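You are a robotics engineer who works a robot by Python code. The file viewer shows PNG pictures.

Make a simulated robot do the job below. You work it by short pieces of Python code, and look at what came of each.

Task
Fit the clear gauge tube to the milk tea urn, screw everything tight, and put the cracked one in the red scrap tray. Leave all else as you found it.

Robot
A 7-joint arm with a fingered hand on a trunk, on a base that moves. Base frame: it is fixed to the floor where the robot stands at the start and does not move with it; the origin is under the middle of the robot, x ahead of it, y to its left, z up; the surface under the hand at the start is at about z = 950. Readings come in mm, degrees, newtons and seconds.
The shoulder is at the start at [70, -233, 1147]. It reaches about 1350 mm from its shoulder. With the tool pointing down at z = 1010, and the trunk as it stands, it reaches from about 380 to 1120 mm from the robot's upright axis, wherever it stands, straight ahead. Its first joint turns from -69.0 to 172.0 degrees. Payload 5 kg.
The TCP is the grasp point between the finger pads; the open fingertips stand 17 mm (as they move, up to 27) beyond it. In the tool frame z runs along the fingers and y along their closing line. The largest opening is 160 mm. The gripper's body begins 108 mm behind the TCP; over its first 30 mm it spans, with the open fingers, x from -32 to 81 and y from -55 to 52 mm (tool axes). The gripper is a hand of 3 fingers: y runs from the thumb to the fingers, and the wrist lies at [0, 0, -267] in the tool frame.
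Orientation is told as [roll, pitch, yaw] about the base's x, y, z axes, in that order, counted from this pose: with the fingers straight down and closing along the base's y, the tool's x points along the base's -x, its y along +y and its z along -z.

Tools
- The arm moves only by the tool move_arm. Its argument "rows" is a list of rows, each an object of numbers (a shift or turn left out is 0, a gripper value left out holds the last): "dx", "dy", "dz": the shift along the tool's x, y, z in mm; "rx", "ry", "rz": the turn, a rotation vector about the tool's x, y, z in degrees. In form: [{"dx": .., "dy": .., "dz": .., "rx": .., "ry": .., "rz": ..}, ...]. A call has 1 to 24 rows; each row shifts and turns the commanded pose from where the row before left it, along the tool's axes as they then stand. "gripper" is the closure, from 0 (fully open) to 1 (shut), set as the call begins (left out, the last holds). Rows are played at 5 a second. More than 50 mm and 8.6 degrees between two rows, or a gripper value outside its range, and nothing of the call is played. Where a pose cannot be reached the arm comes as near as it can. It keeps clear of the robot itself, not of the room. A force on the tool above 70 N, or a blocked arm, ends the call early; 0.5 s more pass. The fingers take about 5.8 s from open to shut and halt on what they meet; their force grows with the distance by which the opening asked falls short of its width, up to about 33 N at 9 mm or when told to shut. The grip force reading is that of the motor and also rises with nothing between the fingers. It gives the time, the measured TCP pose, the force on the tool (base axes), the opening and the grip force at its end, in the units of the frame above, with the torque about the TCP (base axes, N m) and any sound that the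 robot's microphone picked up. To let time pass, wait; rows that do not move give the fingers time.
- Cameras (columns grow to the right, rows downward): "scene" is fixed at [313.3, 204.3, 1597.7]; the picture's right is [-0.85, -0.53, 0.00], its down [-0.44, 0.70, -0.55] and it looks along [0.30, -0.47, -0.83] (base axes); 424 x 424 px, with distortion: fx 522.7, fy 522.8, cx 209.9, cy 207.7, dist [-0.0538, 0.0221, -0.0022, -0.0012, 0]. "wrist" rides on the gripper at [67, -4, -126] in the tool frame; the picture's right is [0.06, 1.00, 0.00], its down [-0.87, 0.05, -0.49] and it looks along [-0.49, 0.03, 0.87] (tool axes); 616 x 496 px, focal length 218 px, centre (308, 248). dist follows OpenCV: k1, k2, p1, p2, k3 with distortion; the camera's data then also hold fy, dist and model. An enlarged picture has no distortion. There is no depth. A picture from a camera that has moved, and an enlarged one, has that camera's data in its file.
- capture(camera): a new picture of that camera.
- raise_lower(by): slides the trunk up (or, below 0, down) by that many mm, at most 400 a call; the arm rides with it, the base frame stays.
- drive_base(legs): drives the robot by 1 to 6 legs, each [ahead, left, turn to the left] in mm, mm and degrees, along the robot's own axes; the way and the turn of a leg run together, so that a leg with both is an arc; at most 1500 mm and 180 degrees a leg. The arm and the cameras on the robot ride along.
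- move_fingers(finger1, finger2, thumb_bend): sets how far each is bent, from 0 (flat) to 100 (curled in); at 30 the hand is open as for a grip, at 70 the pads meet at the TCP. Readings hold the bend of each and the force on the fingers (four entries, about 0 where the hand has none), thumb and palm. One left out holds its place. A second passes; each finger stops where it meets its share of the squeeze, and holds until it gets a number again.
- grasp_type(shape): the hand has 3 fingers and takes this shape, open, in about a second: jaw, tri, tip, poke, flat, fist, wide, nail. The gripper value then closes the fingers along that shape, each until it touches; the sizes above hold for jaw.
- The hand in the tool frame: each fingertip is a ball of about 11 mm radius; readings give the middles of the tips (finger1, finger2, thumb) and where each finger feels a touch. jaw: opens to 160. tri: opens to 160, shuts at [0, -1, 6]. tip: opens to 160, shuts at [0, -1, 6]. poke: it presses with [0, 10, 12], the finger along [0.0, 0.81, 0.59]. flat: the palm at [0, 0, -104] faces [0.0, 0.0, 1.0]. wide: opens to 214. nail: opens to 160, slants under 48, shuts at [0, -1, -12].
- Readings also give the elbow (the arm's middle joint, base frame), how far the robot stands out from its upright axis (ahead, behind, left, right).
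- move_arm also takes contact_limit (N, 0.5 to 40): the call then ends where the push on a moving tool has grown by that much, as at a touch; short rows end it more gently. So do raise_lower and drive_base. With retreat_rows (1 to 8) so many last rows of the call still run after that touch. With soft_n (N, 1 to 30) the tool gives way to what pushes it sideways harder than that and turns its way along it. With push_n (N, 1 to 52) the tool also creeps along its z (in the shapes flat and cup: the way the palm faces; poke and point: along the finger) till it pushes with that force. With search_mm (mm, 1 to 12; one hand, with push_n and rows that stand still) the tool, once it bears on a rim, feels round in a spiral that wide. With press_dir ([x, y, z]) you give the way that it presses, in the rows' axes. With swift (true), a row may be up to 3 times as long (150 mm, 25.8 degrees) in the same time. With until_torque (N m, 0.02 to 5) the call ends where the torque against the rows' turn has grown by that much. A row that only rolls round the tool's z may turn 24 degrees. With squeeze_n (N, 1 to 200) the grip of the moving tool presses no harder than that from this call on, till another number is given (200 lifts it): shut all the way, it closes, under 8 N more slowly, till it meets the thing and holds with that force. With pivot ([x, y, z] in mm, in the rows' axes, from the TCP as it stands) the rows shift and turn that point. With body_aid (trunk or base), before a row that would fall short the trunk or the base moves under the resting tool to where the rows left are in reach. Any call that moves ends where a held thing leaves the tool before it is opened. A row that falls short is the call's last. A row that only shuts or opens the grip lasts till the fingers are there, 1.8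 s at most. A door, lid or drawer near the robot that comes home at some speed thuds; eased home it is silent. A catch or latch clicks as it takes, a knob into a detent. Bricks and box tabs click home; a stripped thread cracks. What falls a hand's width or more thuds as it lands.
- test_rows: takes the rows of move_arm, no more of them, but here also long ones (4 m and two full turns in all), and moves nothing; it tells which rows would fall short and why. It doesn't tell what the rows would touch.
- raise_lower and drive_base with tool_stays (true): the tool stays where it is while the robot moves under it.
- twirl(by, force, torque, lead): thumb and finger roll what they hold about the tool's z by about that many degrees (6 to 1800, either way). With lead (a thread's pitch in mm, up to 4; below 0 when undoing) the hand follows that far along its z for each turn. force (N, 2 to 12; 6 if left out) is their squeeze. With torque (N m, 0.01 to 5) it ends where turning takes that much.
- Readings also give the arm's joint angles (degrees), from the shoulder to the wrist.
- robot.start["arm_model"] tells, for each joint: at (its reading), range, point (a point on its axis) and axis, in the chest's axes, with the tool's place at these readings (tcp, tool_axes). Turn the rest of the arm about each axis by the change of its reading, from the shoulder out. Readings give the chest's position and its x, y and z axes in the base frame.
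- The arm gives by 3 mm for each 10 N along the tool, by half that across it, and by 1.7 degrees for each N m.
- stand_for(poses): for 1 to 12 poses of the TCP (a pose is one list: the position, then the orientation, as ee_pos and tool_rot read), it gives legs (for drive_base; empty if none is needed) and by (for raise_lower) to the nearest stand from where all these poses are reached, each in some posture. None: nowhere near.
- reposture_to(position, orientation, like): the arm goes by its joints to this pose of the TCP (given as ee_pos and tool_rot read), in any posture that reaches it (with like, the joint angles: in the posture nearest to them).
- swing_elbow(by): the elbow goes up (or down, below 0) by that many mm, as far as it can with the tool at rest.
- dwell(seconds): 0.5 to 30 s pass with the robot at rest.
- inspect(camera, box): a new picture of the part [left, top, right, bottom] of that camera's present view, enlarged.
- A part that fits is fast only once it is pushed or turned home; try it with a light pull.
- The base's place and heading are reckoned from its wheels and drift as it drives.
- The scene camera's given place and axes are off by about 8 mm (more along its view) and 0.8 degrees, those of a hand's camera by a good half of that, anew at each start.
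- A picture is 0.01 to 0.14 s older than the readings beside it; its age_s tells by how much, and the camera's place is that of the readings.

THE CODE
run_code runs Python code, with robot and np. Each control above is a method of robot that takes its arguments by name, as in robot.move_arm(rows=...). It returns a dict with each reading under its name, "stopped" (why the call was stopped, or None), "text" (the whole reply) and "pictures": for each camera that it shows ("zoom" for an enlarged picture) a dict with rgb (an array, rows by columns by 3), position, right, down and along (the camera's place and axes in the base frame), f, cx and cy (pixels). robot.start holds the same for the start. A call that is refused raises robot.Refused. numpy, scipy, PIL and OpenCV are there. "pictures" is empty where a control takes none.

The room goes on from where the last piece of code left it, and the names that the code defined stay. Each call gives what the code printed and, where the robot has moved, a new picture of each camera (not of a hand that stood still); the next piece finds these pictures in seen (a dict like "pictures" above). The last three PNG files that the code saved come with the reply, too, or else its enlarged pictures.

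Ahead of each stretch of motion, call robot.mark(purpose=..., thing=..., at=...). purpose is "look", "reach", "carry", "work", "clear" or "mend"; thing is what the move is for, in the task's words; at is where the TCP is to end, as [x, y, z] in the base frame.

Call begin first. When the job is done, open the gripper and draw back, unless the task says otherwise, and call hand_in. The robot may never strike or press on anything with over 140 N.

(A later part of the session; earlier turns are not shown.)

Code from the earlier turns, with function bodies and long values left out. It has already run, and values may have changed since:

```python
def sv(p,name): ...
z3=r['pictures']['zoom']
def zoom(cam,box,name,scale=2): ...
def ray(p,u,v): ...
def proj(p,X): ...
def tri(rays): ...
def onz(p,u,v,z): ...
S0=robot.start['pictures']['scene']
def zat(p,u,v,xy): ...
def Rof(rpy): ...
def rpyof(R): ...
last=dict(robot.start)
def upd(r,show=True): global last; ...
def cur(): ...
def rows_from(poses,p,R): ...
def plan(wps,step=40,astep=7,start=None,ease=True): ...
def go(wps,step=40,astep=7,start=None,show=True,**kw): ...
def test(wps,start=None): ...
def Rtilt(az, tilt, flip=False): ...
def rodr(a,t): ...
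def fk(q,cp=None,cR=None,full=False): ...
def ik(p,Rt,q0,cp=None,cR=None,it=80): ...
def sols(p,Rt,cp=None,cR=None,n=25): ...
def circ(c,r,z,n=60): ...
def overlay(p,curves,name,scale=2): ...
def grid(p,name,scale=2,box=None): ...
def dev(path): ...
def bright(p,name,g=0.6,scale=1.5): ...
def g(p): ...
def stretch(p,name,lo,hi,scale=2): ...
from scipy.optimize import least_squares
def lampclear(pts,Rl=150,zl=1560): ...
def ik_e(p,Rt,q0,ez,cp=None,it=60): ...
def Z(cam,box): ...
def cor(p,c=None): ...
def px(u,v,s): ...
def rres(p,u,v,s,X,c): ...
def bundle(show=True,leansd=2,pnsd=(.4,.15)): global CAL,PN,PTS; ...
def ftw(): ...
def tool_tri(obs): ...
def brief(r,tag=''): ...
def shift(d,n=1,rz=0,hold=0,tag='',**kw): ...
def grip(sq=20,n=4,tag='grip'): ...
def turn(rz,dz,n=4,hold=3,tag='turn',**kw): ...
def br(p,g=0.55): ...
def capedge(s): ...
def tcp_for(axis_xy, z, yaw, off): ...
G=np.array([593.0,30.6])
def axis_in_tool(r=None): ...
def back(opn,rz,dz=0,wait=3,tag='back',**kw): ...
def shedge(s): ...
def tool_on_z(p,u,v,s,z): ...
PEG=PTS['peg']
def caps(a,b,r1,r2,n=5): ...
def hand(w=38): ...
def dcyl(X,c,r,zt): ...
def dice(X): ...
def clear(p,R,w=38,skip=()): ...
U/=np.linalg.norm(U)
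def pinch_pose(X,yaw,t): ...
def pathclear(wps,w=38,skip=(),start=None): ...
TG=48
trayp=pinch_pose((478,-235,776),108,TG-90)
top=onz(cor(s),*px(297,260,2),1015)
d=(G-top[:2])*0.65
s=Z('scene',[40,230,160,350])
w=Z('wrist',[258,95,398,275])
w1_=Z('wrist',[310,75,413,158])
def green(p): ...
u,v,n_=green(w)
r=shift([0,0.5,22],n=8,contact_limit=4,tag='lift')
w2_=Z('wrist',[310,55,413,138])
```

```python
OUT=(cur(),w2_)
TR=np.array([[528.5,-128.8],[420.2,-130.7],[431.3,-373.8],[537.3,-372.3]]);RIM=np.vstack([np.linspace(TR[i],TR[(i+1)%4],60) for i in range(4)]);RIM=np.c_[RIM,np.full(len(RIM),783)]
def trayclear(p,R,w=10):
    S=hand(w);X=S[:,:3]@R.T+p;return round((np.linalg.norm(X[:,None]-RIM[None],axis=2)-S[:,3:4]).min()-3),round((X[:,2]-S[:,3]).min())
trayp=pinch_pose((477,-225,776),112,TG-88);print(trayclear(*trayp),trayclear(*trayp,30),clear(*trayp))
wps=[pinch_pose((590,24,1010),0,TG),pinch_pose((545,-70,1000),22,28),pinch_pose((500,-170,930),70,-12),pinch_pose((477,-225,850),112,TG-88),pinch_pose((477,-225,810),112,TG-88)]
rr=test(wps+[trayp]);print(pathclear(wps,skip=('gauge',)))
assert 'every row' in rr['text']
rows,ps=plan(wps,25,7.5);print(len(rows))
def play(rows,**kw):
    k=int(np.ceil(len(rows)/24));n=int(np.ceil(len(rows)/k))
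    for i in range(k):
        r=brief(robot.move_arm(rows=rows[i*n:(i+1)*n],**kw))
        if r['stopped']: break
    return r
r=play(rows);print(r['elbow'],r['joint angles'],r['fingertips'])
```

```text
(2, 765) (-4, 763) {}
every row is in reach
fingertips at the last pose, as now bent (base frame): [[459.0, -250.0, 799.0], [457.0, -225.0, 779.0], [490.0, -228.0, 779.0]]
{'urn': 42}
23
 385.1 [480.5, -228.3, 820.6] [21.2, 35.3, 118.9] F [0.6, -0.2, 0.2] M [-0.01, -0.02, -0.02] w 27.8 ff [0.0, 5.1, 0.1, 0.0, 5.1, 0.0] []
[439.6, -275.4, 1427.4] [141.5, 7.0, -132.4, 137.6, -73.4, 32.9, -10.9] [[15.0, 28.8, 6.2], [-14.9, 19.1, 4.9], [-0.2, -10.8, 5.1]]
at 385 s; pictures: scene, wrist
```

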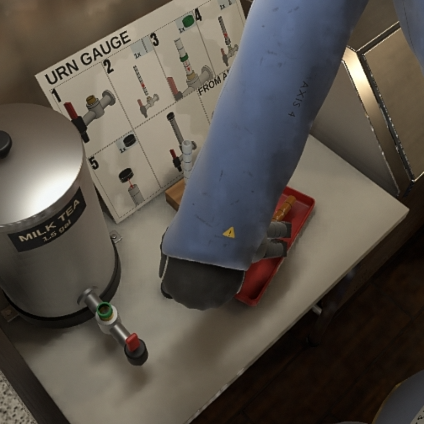

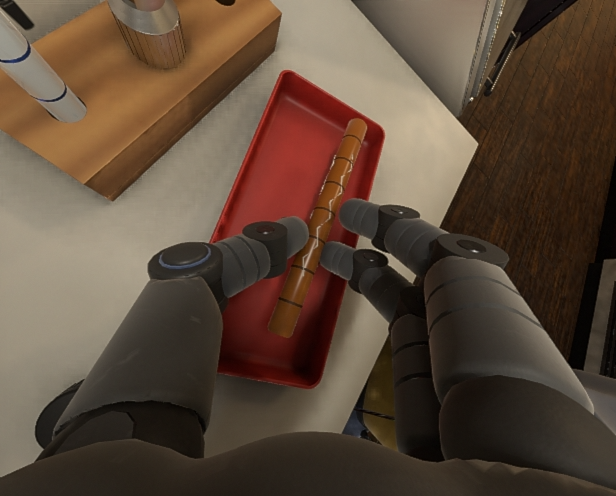

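```python
sSock=Z('scene',[70,277,141,348]);bright(sSock,'b.png',0.7,2)
p,R=cur()
for dx in (-4,0,4,8,12): print(dx,trayclear(trayp[0]+[dx,0,0],R,10),trayclear(trayp[0]+[dx,0,0],R,24))
best=max((-4,0,4,8,12),key=lambda dx:trayclear(trayp[0]+[dx,0,0],R,24)[0])
r=go([(trayp[0]+[best,0,18],R),(trayp[0]+[best,0,6],R)],step=8,contact_limit=2,show=False);brief(r)
if not r['stopped']: r=shift([0,0,-10],n=6,contact_limit=2)
print(r.get('touch'),ftw());w=Z('wrist',[150,60,510,400]);bright(w,'a.png')
```

```text
-4 (4, 765) (0, 763)
0 (1, 765) (-2, 763)
4 (0, 765) (-5, 763)
8 (-3, 765) (-7, 763)
12 (-5, 765) (-9, 763)
 386.9 [476.9, -226.1, 789.8] [20.8, 35.2, 118.8] F [-0.2, -0.2, -0.1] M [0.0, -0.02, 0.01] w 27.8 ff [0.0, 5.1, 0.0, 0.0, 5.0, 0.0] []
 388.1 [476.2, -226.8, 786.6] [21.0, 35.2, 118.8] F [-0.3, 0.6, 0.6] M [0.02, 0.02, -0.01] w 27.5 ff [0.1, 6.3, 0.1, 0.1, 5.2, 0.0] ["stopped in row 4: the force on the tool changed by as much as was asked; the commanded pose now lies on the row's line, as far along as the tool got"]
[None, [-12.9, 10.9, 5.8], [-5.2, -3.3, 6.8]] [[ 455.3 -249.3  799. ]
 [ 452.5 -224.4  779.9]
 [ 485.8 -227.   779.4]]
at 388 s; pictures: scene, wrist, b.png, a.png
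```

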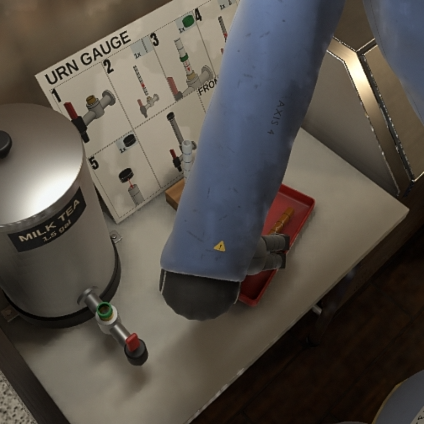

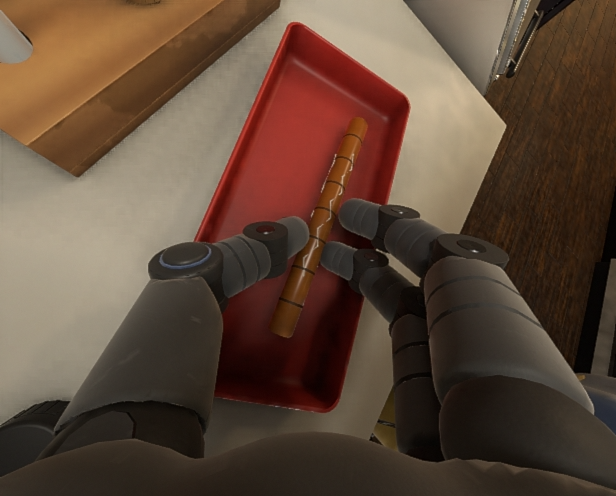

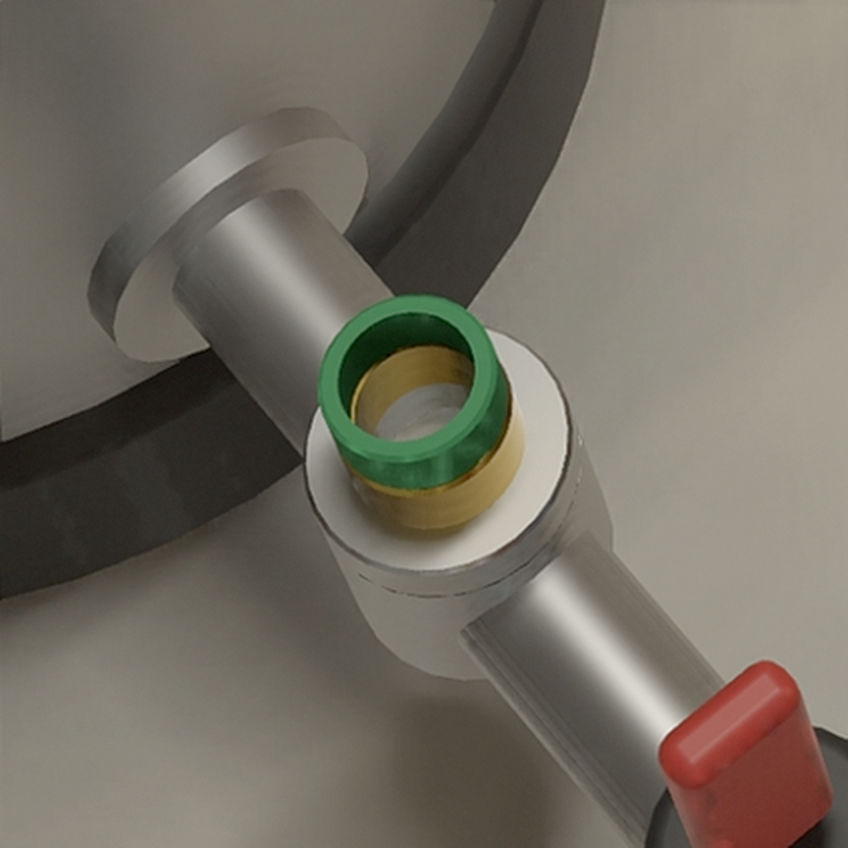

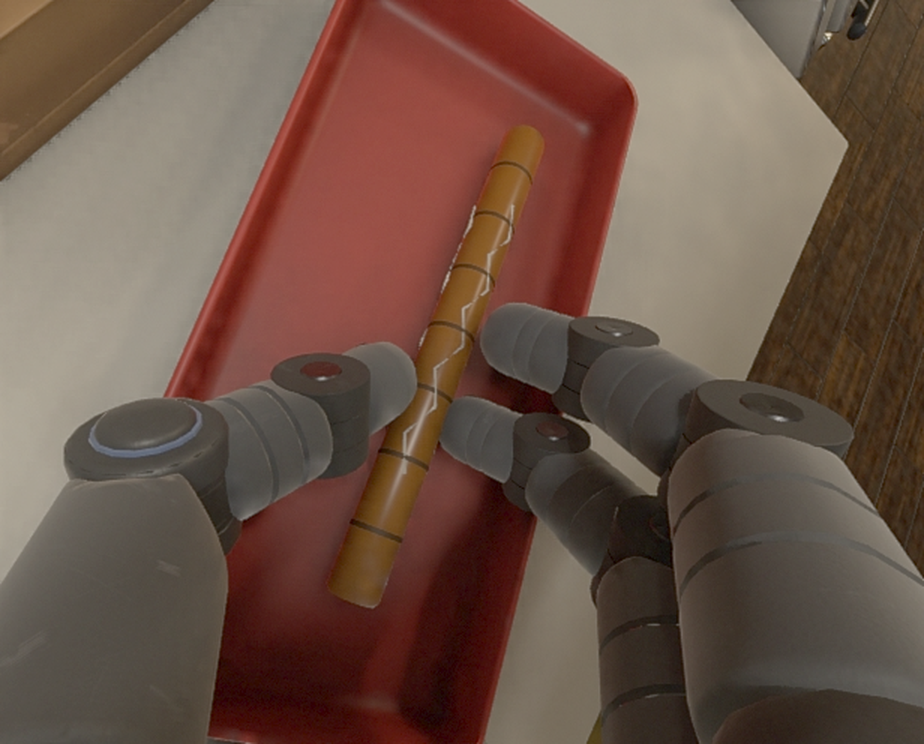

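```python
robot.mark(purpose='clear',thing='cracked gauge tube',at=[476,-222,850])
r=brief(robot.move_fingers(finger2=64.5,thumb_bend=65.5),'open');print(r['bend'],r['fingertips'])
r=shift([0,4,60],n=4)
NT=PTS['tube'];nbase=(2*PEG-PTS['hole'])[:2];print(NT,nbase)
NX=NT[:2]*0.6+nbase*0.4
for t in (40,48):
  for yaw in (-40,-30,-20,-10,0):
    for z in (880,930):
        p,R=pinch_pose((*NX,z),yaw,t);q,e,m=ik(p,R,[140,20,-125,130,-65,20,93-yaw]);print(t,yaw,z,q.round(),round(e),round(m),fk(q,None,None,True)[2][3].round(),clear(p,R))
```

```text
open 389.4 [475.1, -226.9, 789.2] [20.8, 35.2, 118.7] F [-2.9, 0.9, 5.9] M [0.03, -0.07, 0.0] w 37.3 ff [0.0, 0.0, 0.0, 0.1, 6.8, 0.1] ['mean force: [-0.04, 0.04, 2.36]']
[61.0, 63.0, 64.0] [[15.0, 28.8, 6.2], [-14.2, 23.8, 5.7], [0.3, -21.3, 3.8]]
 390.7 [474.8, -222.8, 847.5] [20.8, 35.1, 118.7] F [1.0, 0.6, -0.2] M [-0.02, 0.03, 0.04] w 38.3 ff [0.0, 0.0, 0.0, 0.0, 0.1, 0.0] []
[ 633.3 -251.1  939.4] [ 633.2 -251.7]
40 -40 880 [ 146.   12. -137.  130.  -76.   16.  132.] 0 8 [ 406. -317. 1449.] {'urn': 43, 'shield': 29, 'new': 12}
40 -40 930 [ 151.   13. -137.  128.  -76.   20.  127.] 0 8 [ 367. -322. 1474.] {'urn': 48, 'shield': 29, 'new': 12}
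40 -30 880 [ 146.   15. -136.  134.  -75.    9.  126.] 0 9 [ 397. -345. 1449.] {'shield': 25, 'new': 12}
40 -30 930 [ 151.   16. -135.  132.  -76.   14.  122.] 0 8 [ 357. -355. 1473.] {'shield': 25, 'new': 12}
40 -20 880 [ 147.   19. -135.  138.  -74.    3.  120.] 0 6 [ 388. -381. 1444.] {'shield': 20, 'new': 12}
40 -20 930 [ 152.   20. -133.  136.  -75.    8.  115.] 0 8 [ 348. -395. 1466.] {'shield': 20, 'new': 12}
40 -10 880 [ 147.   24. -133.  141.  -74.   -3.  111.] 0 3 [ 379. -426. 1432.] {'shield': 14, 'new': 12}
40 -10 930 [ 152.   26. -132.  139.  -75.    2.  107.] 0 5 [ 339. -443. 1451.] {'shield': 14, 'new': 12}
40 0 880 [ 146.   30. -132.  144.  -73.   -9.  101.] 0 0 [ 368. -482. 1410.] {'shield': 7, 'new': 12}
40 0 930 [ 151.   32. -129.  142.  -74.   -3.   97.] 0 2 [ 329. -498. 1426.] {'shield': 8, 'new': 12}
48 -40 880 [ 145.    5. -139.  131.  -77.   14.  136.] 0 7 [ 414. -248. 1451.] {'urn': 45, 'shield': 30, 'new': 9, 'gauge': 51}
48 -40 930 [ 150.    6. -139.  129.  -77.   18.  132.] 0 7 [ 374. -257. 1479.] {'urn': 45, 'shield': 30, 'new': 9}
48 -30 880 [ 146.    7. -138.  135.  -76.    6.  132.] 0 8 [ 405. -273. 1456.] {'shield': 25, 'new': 9}
48 -30 930 [ 151.    9. -137.  134.  -76.   11.  127.] 0 8 [ 363. -289. 1482.] {'shield': 25, 'new': 9}
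48 -20 880 [ 147.   11. -137.  140.  -75.   -1.  127.] 0 4 [ 398. -307. 1457.] {'shield': 21, 'new': 9}
48 -20 930 [ 152.   13. -136.  139.  -76.    3.  122.] 0 5 [ 354. -328. 1481.] {'shield': 21, 'new': 9}
48 -10 880 [ 147.   16. -136.  144.  -75.   -9.  120.] 0 0 [ 391. -352. 1452.] {'shield': 16, 'new': 9}
48 -10 930 [ 152.   19. -134.  143.  -75.   -4.  115.] 0 1 [ 346. -379. 1473.] {'shield': 16, 'new': 9}
48 0 880 [ 147.   22. -135.  144.  -74.  -17.  111.] 32 0 [ 383. -415. 1435.] {'shield': 10, 'new': 9}
48 0 930 [ 152.   26. -133.  144.  -75.  -11.  105.] 18 0 [ 338. -443. 1452.] {'shield': 10, 'new': 9}
at 391 s; pictures: scene, wrist
```

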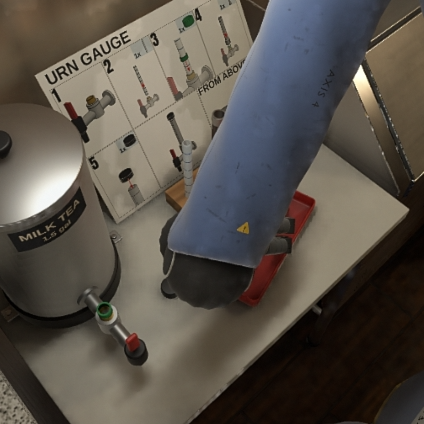

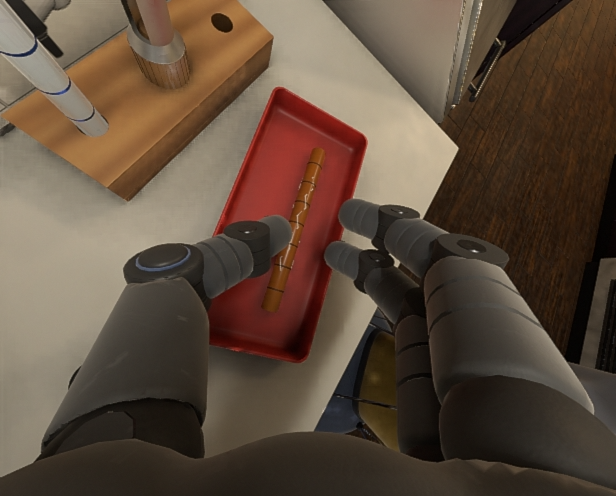

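```python
TN=45;YN=-30
h2=np.array([np.cos(np.radians(123)),np.sin(np.radians(123))])
pre=pinch_pose((*(NX+36*h2),898),YN,TN);gp2=pinch_pose((*NX,882),YN,TN)
wps=[pinch_pose((505,-215,890),55,-8),pinch_pose((560,-190,915),0,25),pinch_pose((*(NX+62*h2),912),YN+4,TN-3),pre]
rr=test(wps+[gp2,pinch_pose((*NX,935),YN,TN)]);print(pathclear(wps+[gp2]))
assert 'every row' in rr['text']
robot.mark(purpose='reach',thing='clear gauge tube',at=[float(x) for x in gp2[0]])
rows,ps=plan(wps,22,8);print(len(rows))
r=play(rows,gripper=0.76);print(r['elbow'],r['joint angles'])
s=Z('scene',[140,110,260,230]);w=Z('wrist',[208,90,428,330])
cs=[circ(NT,7.5,939.5),circ(nbase,8.7,795),circ(NX,7.5,882)]
overlay(br(cor(s)),cs,'b.png',1.5);overlay(br(cor(w),0.8),cs,'a.png',1.8)
```

```text
every row is in reach
fingertips at the last pose, as now bent (base frame): [[635.0, -222.0, 910.0], [653.0, -235.0, 931.0], [616.0, -264.0, 937.0]]
{'new': 10, 'shield': 25, 'urn': 52}
23
 395.7 [606.4, -216.2, 897.9] [-24.6, -39.1, -21.1] F [-0.3, -0.6, 0.0] M [-0.03, -0.04, 0.01] w 37.9 ff [0.1, 0.0, 0.0, 0.0, 0.1, 0.1] []
[373.7, -268.0, 1478.7] [149.8, 6.1, -134.4, 135.5, -74.1, 12.9, 132.7]
at 396 s; pictures: scene, wrist, b.png, a.png
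```

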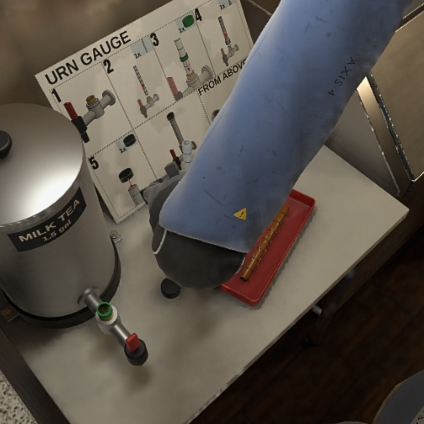

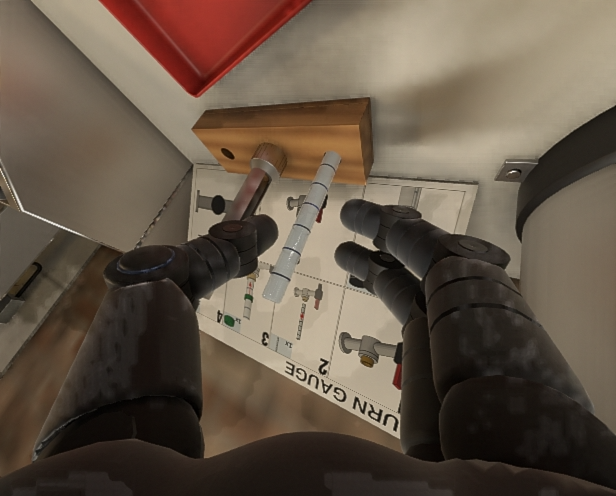

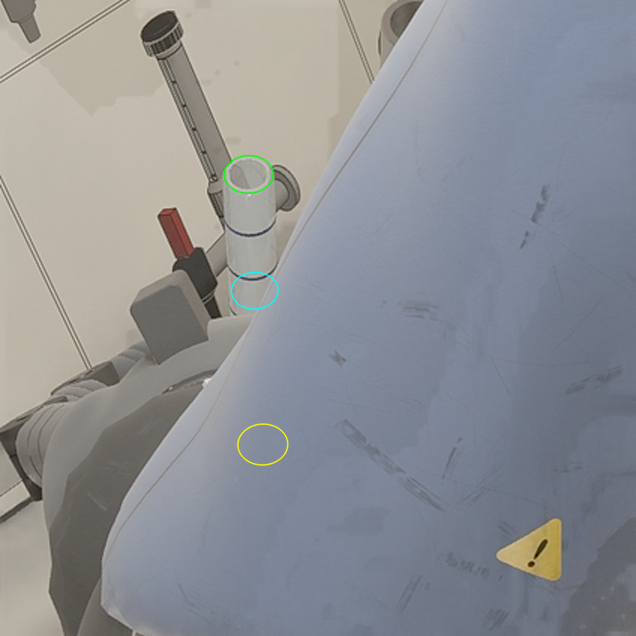

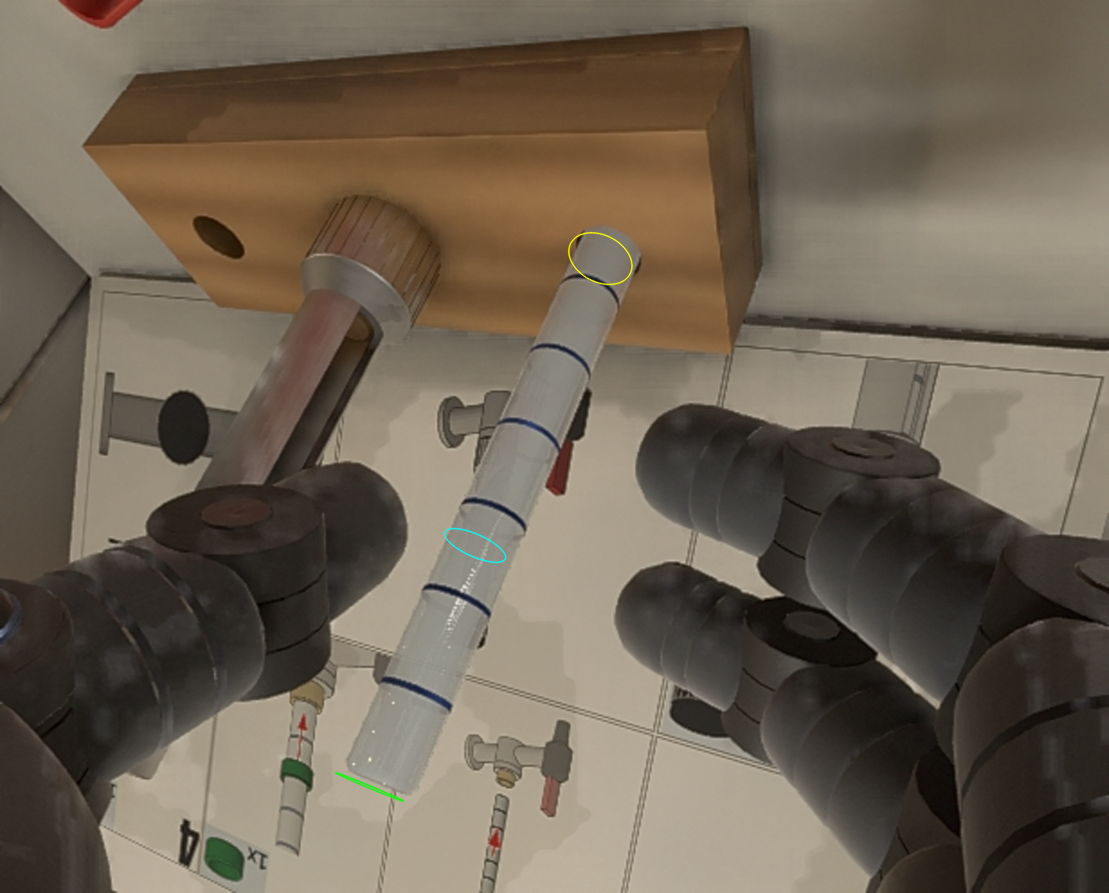

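```python
R=gp2[1];tp=np.r_[NX,882]-R@np.array([-8.5,1.8,5.5])
r=go([(tp,R)],step=12,contact_limit=3,squeeze_n=12,show=False);brief(r)
p,R=cur();print('tube in tool',R.T@(np.r_[NX,882]-p),r['bend'])
assert not r['stopped']
wa=Z('wrist',[208,90,428,345])
r=brief(robot.move_fingers(finger2=74,thumb_bend=74),'pinch');print(r['bend'],r['fingertips'],r.get('touch'))
s=Z('scene',[140,110,260,230]);w=Z('wrist',[208,90,428,345])
overlay(br(cor(s)),cs,'b.png',1.5);overlay(br(cor(w),0.8),cs,'a.png',1.8)
```

```text
397.7 [625.5, -244.2, 879.7] [-24.7, -39.1, -20.9] F [0.3, -0.1, 0.4] M [0.0, -0.05, 0.01] w 37.9 ff [0.1, 0.0, 0.1, 0.0, 0.1, 0.0] []
tube in tool [-9.  -1.7  5.6] [60.0, 60.0, 61.0]
pinch 399.0 [623.9, -244.9, 879.8] [-24.7, -39.1, -20.9] F [-0.6, -0.8, 2.6] M [0.0, 0.0, -0.04] w 28.5 ff [0.0, 6.0, 0.0, 0.0, 6.3, 0.0] ['mean force: [-0.11, 0.09, 0.43]']
[60.0, 66.0, 69.0] [[15.6, 30.0, 6.4], [-15.2, 18.7, 3.8], [0.8, -10.6, 4.5]] [None, [-12.0, 11.9, 4.4], [-5.0, -3.7, 4.7]]
at 399 s; pictures: scene, wrist, b.png, a.png
```

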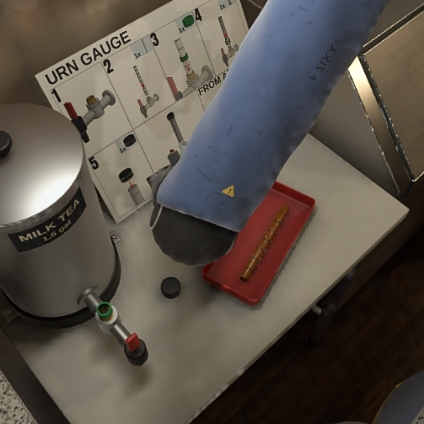

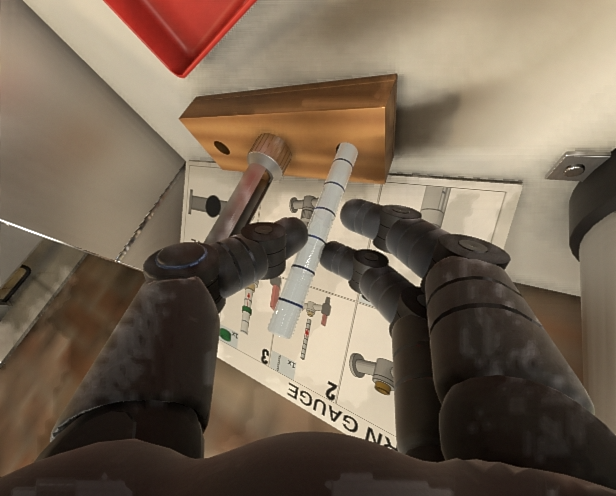

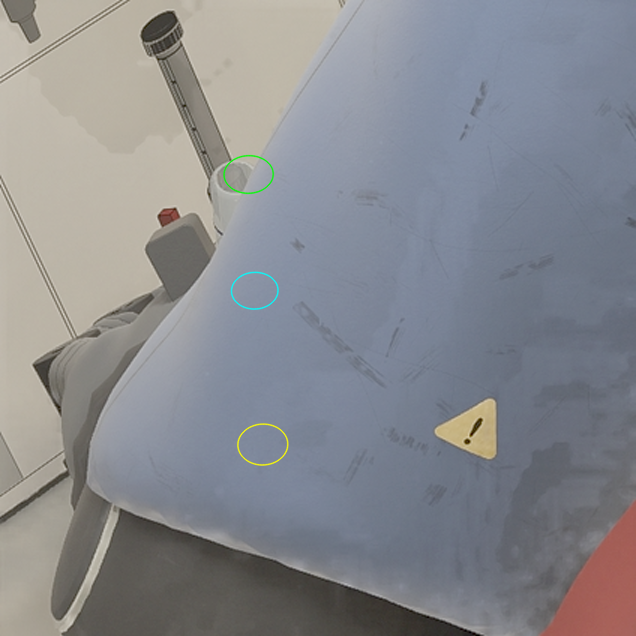

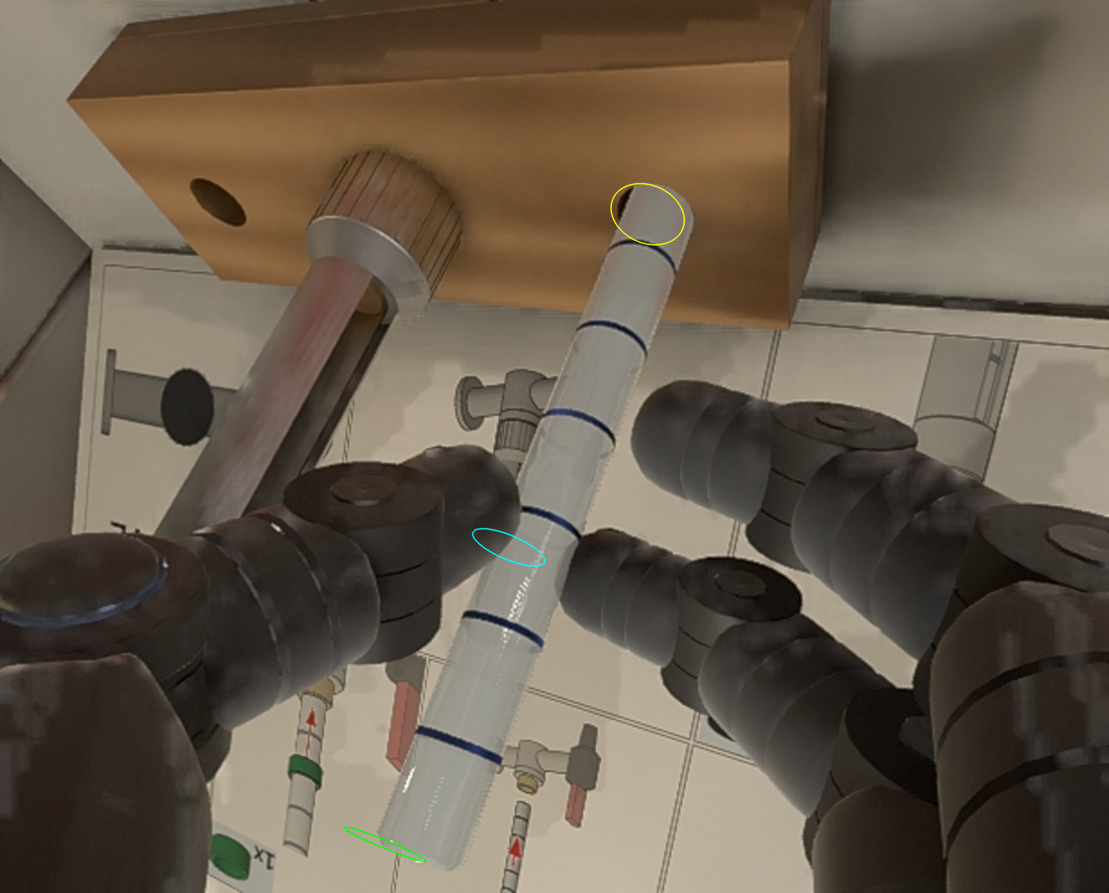

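```python
robot.mark(purpose='carry',thing='clear gauge tube',at=[583,29,956])
p,R=cur();uw=R@U
r=shift(-2*uw+[0,0,8],n=3,contact_limit=5,tag='lift')
r=shift([0,0,42],n=9,contact_limit=4,tag='lift');print(r['fingertips'],r.get('touch'))
assert not r['stopped']
w=Z('wrist',[208,90,428,345]);bright(w,'a.png',0.8)
wps=[pinch_pose((600,-200,975),-25,TN),pinch_pose((575,-70,1012),-10,TN),pinch_pose((591,25,1012),0,TN)]
rr=test(wps+[pinch_pose((591,26,955),0,TN)]);print(pathclear(wps,skip=('new','gauge')))
q=np.array(last['joint angles'])
for pp,RR in plan(wps,40,8)[1]:
    q,e,m=ik(pp,RR,q,it=30);pts=fk(q,None,None,True)[2];print(round(m),pts[3].round(),round(lampclear(pts)))
```

```text
lift 400.1 [623.3, -247.4, 886.3] [-24.6, -39.1, -20.9] F [-0.1, -1.0, 0.4] M [-0.03, 0.01, 0.04] w 28.1 ff [0.1, 6.1, 0.1, 0.1, 6.0, 0.0] []
lift 402.3 [622.5, -245.4, 930.3] [-24.6, -39.1, -20.9] F [-0.1, 0.7, -0.5] M [0.02, -0.02, -0.02] w 28.1 ff [0.0, 6.1, 0.0, 0.1, 6.0, 0.0] []
[[15.6, 30.0, 6.4], [-15.2, 18.7, 3.8], [0.8, -10.6, 4.5]] [None, [-12.6, 11.9, 4.6], [-4.9, -3.2, 4.6]]
every row is in reach
fingertips at the last pose, as now bent (base frame): [[579.0, 51.0, 930.0], [600.0, 45.0, 953.0], [584.0, 15.0, 954.0]]
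{'shield': 31, 'urn': 34}
8 [ 346. -307. 1490.] 77
8 [ 320. -297. 1505.] 83
8 [ 304. -285. 1515.] 88
8 [ 294. -271. 1520.] 91
9 [ 286. -258. 1525.] 95
10 [ 280. -246. 1528.] 98
11 [ 286. -227. 1526.] 92
11 [ 292. -209. 1523.] 84
12 [ 296. -200. 1521.] 81
at 402 s; pictures: scene, wrist, a.png
```

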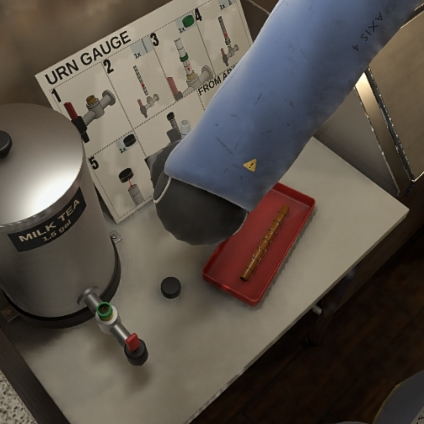

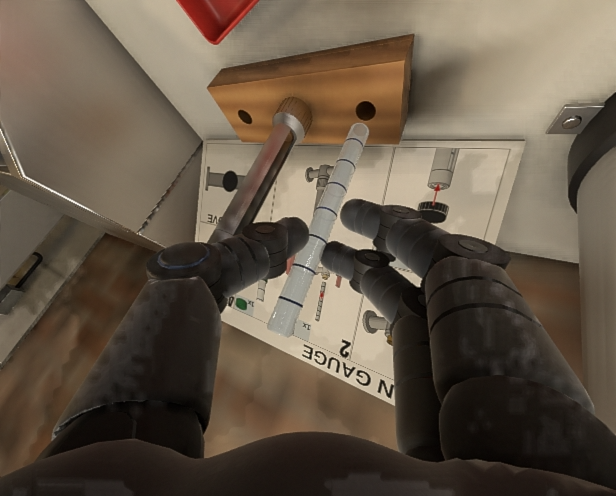

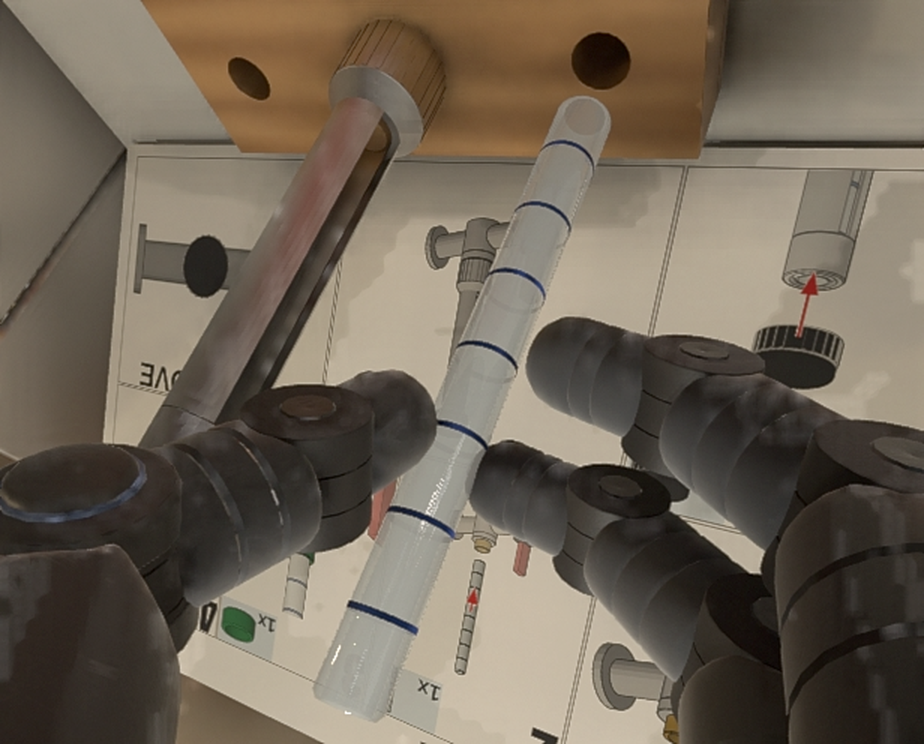

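```python
SC=cor(S0)['position']
def vis(p,R,X,w=12):
    S=hand(w);C=S[:,:3]@R.T+p;d=SC-X;d/=np.linalg.norm(d);return round((np.linalg.norm(np.cross(C-X,d),axis=1)-S[:,3]).min())
for yaw in (-50,-40,-30,-20,0,15,25,35,45):
    p,R=pinch_pose((*G,998),yaw,TN);q,e,m=ik(p,R,[150,5,-115,130,-70,10,115-yaw/2]);p2,_=pinch_pose((*G,955),yaw,TN);q2,e2,m2=ik(p2,R,q)
    print(yaw,vis(p,R,np.r_[G,875]),q.round(),round(m),round(m2),round(e),round(e2),clear(p2,R,30),fk(q,None,None,True)[2][3:5].round().tolist())
```

```text
-50 -2 [ 158.  -19. -129.  106.  -78.   51.  132.] 4 4 0 0 {'urn': 19, 'gauge': 8} [[292.0, -15.0, 1478.0], [465.0, 266.0, 1208.0]]
-40 -4 [ 158.  -16. -125.  111.  -77.   44.  131.] 7 7 0 0 {'urn': 24, 'tap': 57, 'gauge': 8} [[290.0, -44.0, 1491.0], [432.0, 248.0, 1215.0]]
-30 -12 [ 158.  -12. -121.  115.  -75.   37.  128.] 9 10 0 0 {'urn': 28, 'tap': 53, 'gauge': 8} [[290.0, -76.0, 1501.0], [401.0, 225.0, 1222.0]]
-20 -30 [ 158.   -9. -118.  120.  -74.   30.  125.] 10 11 0 0 {'urn': 32, 'tap': 50, 'gauge': 8} [[292.0, -109.0, 1510.0], [375.0, 198.0, 1227.0]]
0 -29 [ 157.   -0. -113.  129.  -72.   16.  116.] 12 13 0 0 {'urn': 42, 'tap': 43, 'gauge': 8} [[304.0, -187.0, 1516.0], [339.0, 133.0, 1238.0]]
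15 -13 [ 155.    7. -111.  135.  -70.    7.  106.] 9 7 0 0 {'urn': 39, 'tap': 38, 'gauge': 8} [[321.0, -258.0, 1509.0], [327.0, 76.0, 1246.0]]
25 -13 [ 153.   13. -109.  138.  -68.    1.   97.] 6 4 0 0 {'urn': 34, 'tap': 34, 'gauge': 8} [[335.0, -313.0, 1495.0], [327.0, 36.0, 1251.0]]
35 -11 [ 150.   19. -108.  140.  -66.   -3.   86.] 4 2 0 0 {'urn': 29, 'tap': 33, 'gauge': 8} [[352.0, -373.0, 1471.0], [335.0, -7.0, 1255.0]]
45 -12 [ 146.   26. -106.  142.  -63.   -6.   74.] 2 0 0 0 {'urn': 25, 'tap': 32, 'gauge': 8} [[370.0, -437.0, 1434.0], [349.0, -50.0, 1258.0]]
at 402 s; pictures: none, as the robot has not moved
```

```python
r=go(wps,step=22,astep=5,show=False);brief(r);print(r['elbow'])
s=Z('scene',[35,195,155,315]);w=Z('wrist',[310,50,413,153]);wt=Z('wrist',[235,270,338,353])
bright(s,'b.png',0.7,2);bright(w,'a.png',0.8);bright(wt,'c.png',0.8)
```

```text
405.6 [582.6, 23.7, 1009.9] [-24.5, -39.0, 8.3] F [-0.3, 0.3, 0.1] M [-0.04, 0.02, -0.01] w 28.1 ff [0.0, 6.2, 0.0, 0.0, 6.0, 0.1] []
[271.4, -188.7, 1531.2]
at 406 s; pictures: scene, wrist, b.png, a.png, c.png
```

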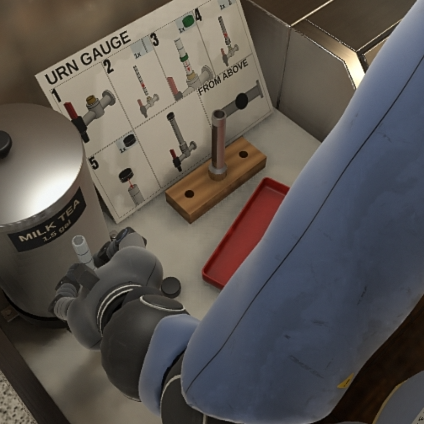

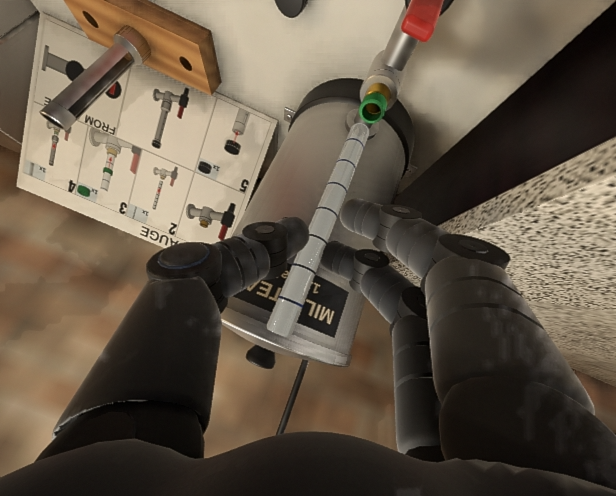

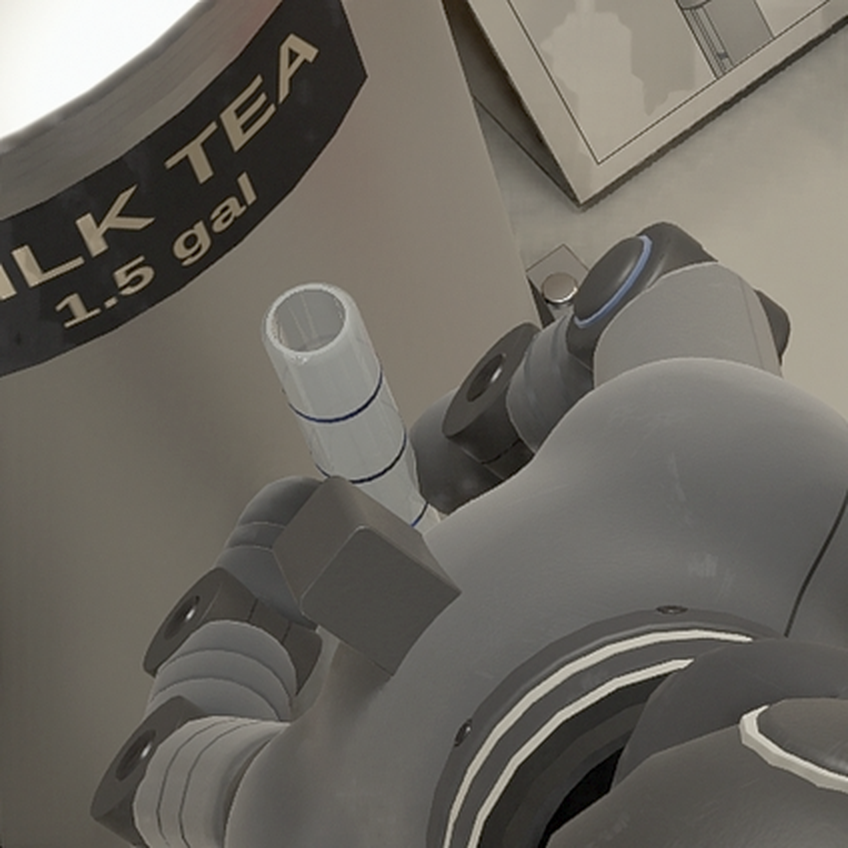

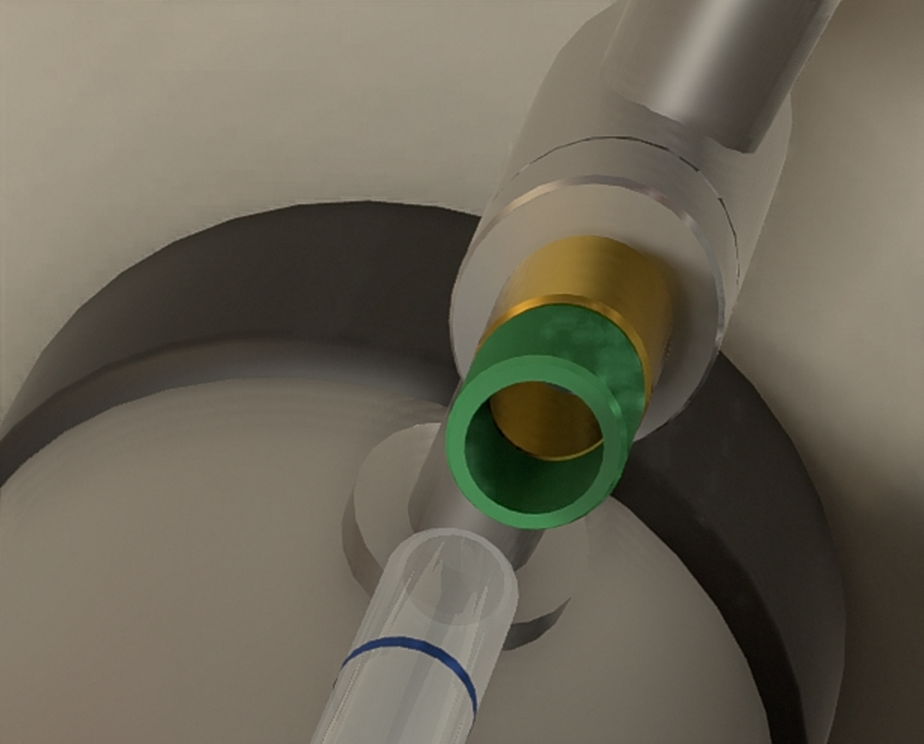

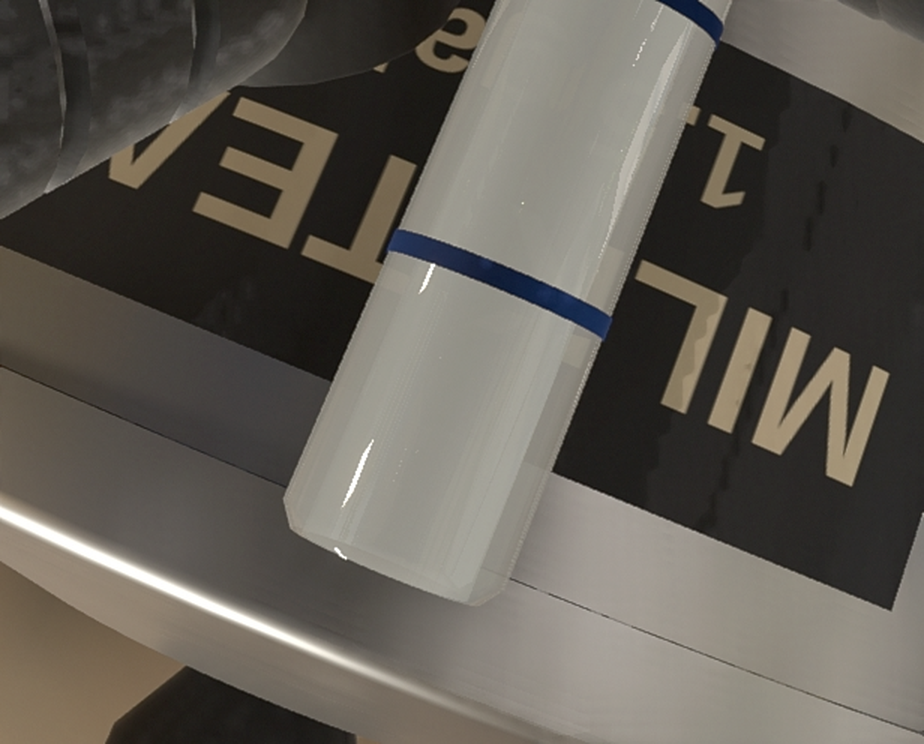

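```python
def ry(p,u,v,s): return ray(cor(p),*px(u,v,s))
top,e=tri([ry(wt,387,568,1.5),ry(s,309,320,2)]);print('top',top,e)
p,R=cur();pin=p+R@np.array([-8.7,4.3,4.6]);print('pinch',pin)
# tube length from its marks while it stood in the rack
for v in (314,370.5,425.5):pass
sil=[ry(wt,u,v,1.5) for u,v in [(490,10),(400,222),(290,485),(727,10),(612,312),(522,545)]]+[ry(w,u,v,1.5) for u,v in [(314,738),(378,583),(465,738),(512,615)]]
ob=ry(w,456,577,1.5)
def f(x):
    T=x[:3];d=np.r_[x[3:5],-1];d/=np.linalg.norm(d);r=list((T-top)/0.5)
    for o,dd in sil:
        nn=np.cross(dd,d);r.append((abs(nn@(T-o))/np.linalg.norm(nn)-x[5])/0.12)
    r+=list(np.cross(T+x[6]*d-ob[0],ob[1])/0.3)+list(np.cross(pin-T,d)/1.0)
    return np.array(r)
so=least_squares(f,np.r_[top,0,0,7.5,170]);x=so.x;d=np.r_[x[3:5],-1];d/=np.linalg.norm(d);print(np.round(x,3).tolist(),so.fun,'bottom',x[:3]+x[6]*d)
print('ring',tri([ry(w,534,447,1.5),ry(sSock,406,377,2),ry(w2_,490,524,1.5)]),onz(cor(w),*px(534,447,1.5),873.5),onz(cor(sSock),*px(406,377,2),873.5))
print('body top',onz(cor(w),*px(587,318,1.5),852),onz(cor(sSock),*px(438,448,2),852))
for L in (166,168,170,172):
    ts=np.linspace(120,230,2000);X=ob[0]+ts[:,None]*ob[1];print(L,X[np.argmin(abs(np.linalg.norm(X-top,axis=1)-L))])
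# marks on the new tube in the first scene picture (front edge of each mark)
fr=NT[:2]+7.5*(SC[:2]-NT[:2])/np.linalg.norm(SC[:2]-NT[:2])
zz=[zat(cor(z3),u,v,fr)[2] for u,v in [(114,139),(116,169),(117,197),(119,224),(120,250),(121,275)]];print(np.array(zz),np.diff(zz))
```

```text
top [ 592.2   26.3 1068.7] [0.04379997708990574, 0.04379997708992014]
pinch [ 592.7   27.2 1010.7]
[592.026, 26.197, 1068.671, 0.015, -0.003, 7.896, 172.378] [-0.3 -0.3 -0.   1.   0.5 -0.8 -0.4  0.3  0.1 -1.3  0.8  0.  -0.3  0.4
 -0.1  0.3 -1.2 -0.2 -0. ] bottom [594.6  25.7 896.3]
ring (array([593.4,  29.6, 874. ]), [0.7620107166010547, 0.26666605533684384, 0.5056139673133148]) [594.3  28.8 873.5] [593.4  29.7 873.5]
body top [592.7  29.3 852. ] [592.6  29.9 852. ]
166 [589.2  27.  902.7]
168 [590.9  26.6 900.7]
170 [592.6  26.3 898.7]
172 [594.3  26.  896.7]
[919.3 896.9 875.1 853.2 831.2 809.3] [-22.4 -21.8 -21.9 -21.9 -21.9]
at 406 s; pictures: none, as the robot has not moved
```

```python
p,R=cur();TB=R.T@(np.array([594.3,26,896.7])-p)
def ringfit(w,z=873.8):
    a=w['rgb'].astype(int);m=((a[...,1]>a[...,0]*1.3+4)&(a[...,1]>a[...,2]*1.1)).astype(np.uint8)
    return m
r=shift([-0.6,3.0,-17],n=6,contact_limit=2.5,tag='down')
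def look():
    w=Z('wrist',[310,70,413,153]);p,R=cur();B=p+R@TB;print('bottom',B)
    overlay(br(cor(w),0.8),[circ(B,6.8,B[2]),circ(B,8,873.8),circ(B,17,852)],'a.png',1.8);return w
w=look()
```

```text
down 407.2 [582.8, 27.7, 993.5] [-24.4, -38.9, 8.8] F [0.1, 0.2, 0.1] M [0.02, -0.03, -0.02] w 28.1 ff [0.1, 6.0, 0.0, 0.1, 6.0, 0.1] []
bottom [594.3  30.2 880.3]
at 407 s; pictures: scene, wrist, a.png
```

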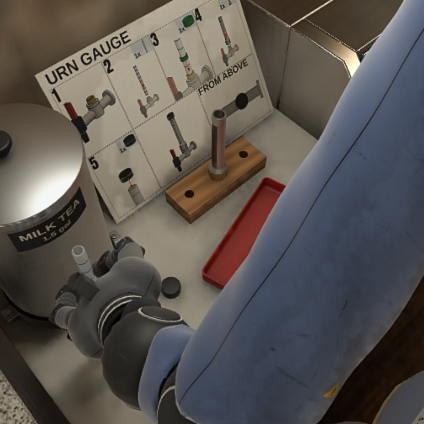

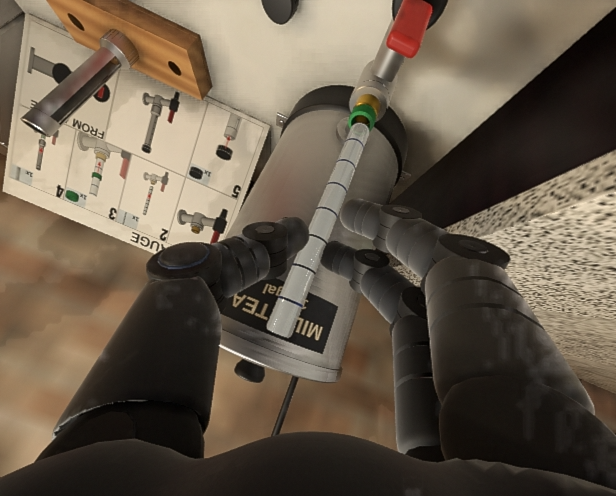

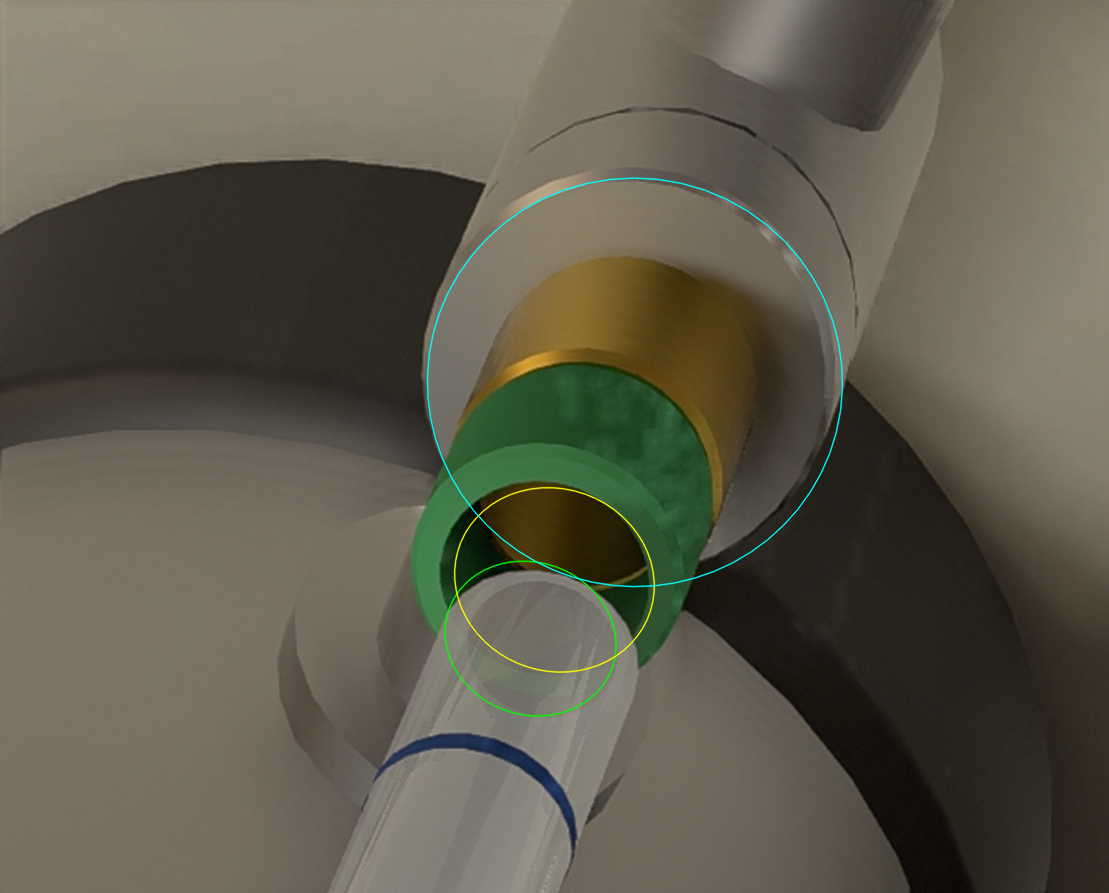

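```python
Bn=onz(cor(w),*px(541,643,1.8),880.3);Rg=onz(cor(w),*px(545,575,1.8),873.8);Sk=onz(cor(w),*px(630,372,1.8),852);print(Bn,Rg,Sk)
p,R=cur();TB=R.T@(Bn-p)
d=(0.65*Rg+0.35*Sk-Bn)[:2]*0.8
r=shift(np.r_[d,-3.5],n=3,contact_limit=2.5,tag='down');w=look()
```

```text
[594.3  31.2 880.3] [593.7  29.5 873.8] [592.2  30.  852. ]
down 408.2 [582.1, 26.1, 990.1] [-24.4, -39.1, 8.7] F [0.5, 0.1, -1.3] M [-0.02, -0.01, -0.02] w 28.1 ff [0.0, 6.1, 0.1, 0.0, 6.0, 0.1] []
bottom [594.   29.6 876.9]
at 408 s; pictures: scene, wrist, a.png
```

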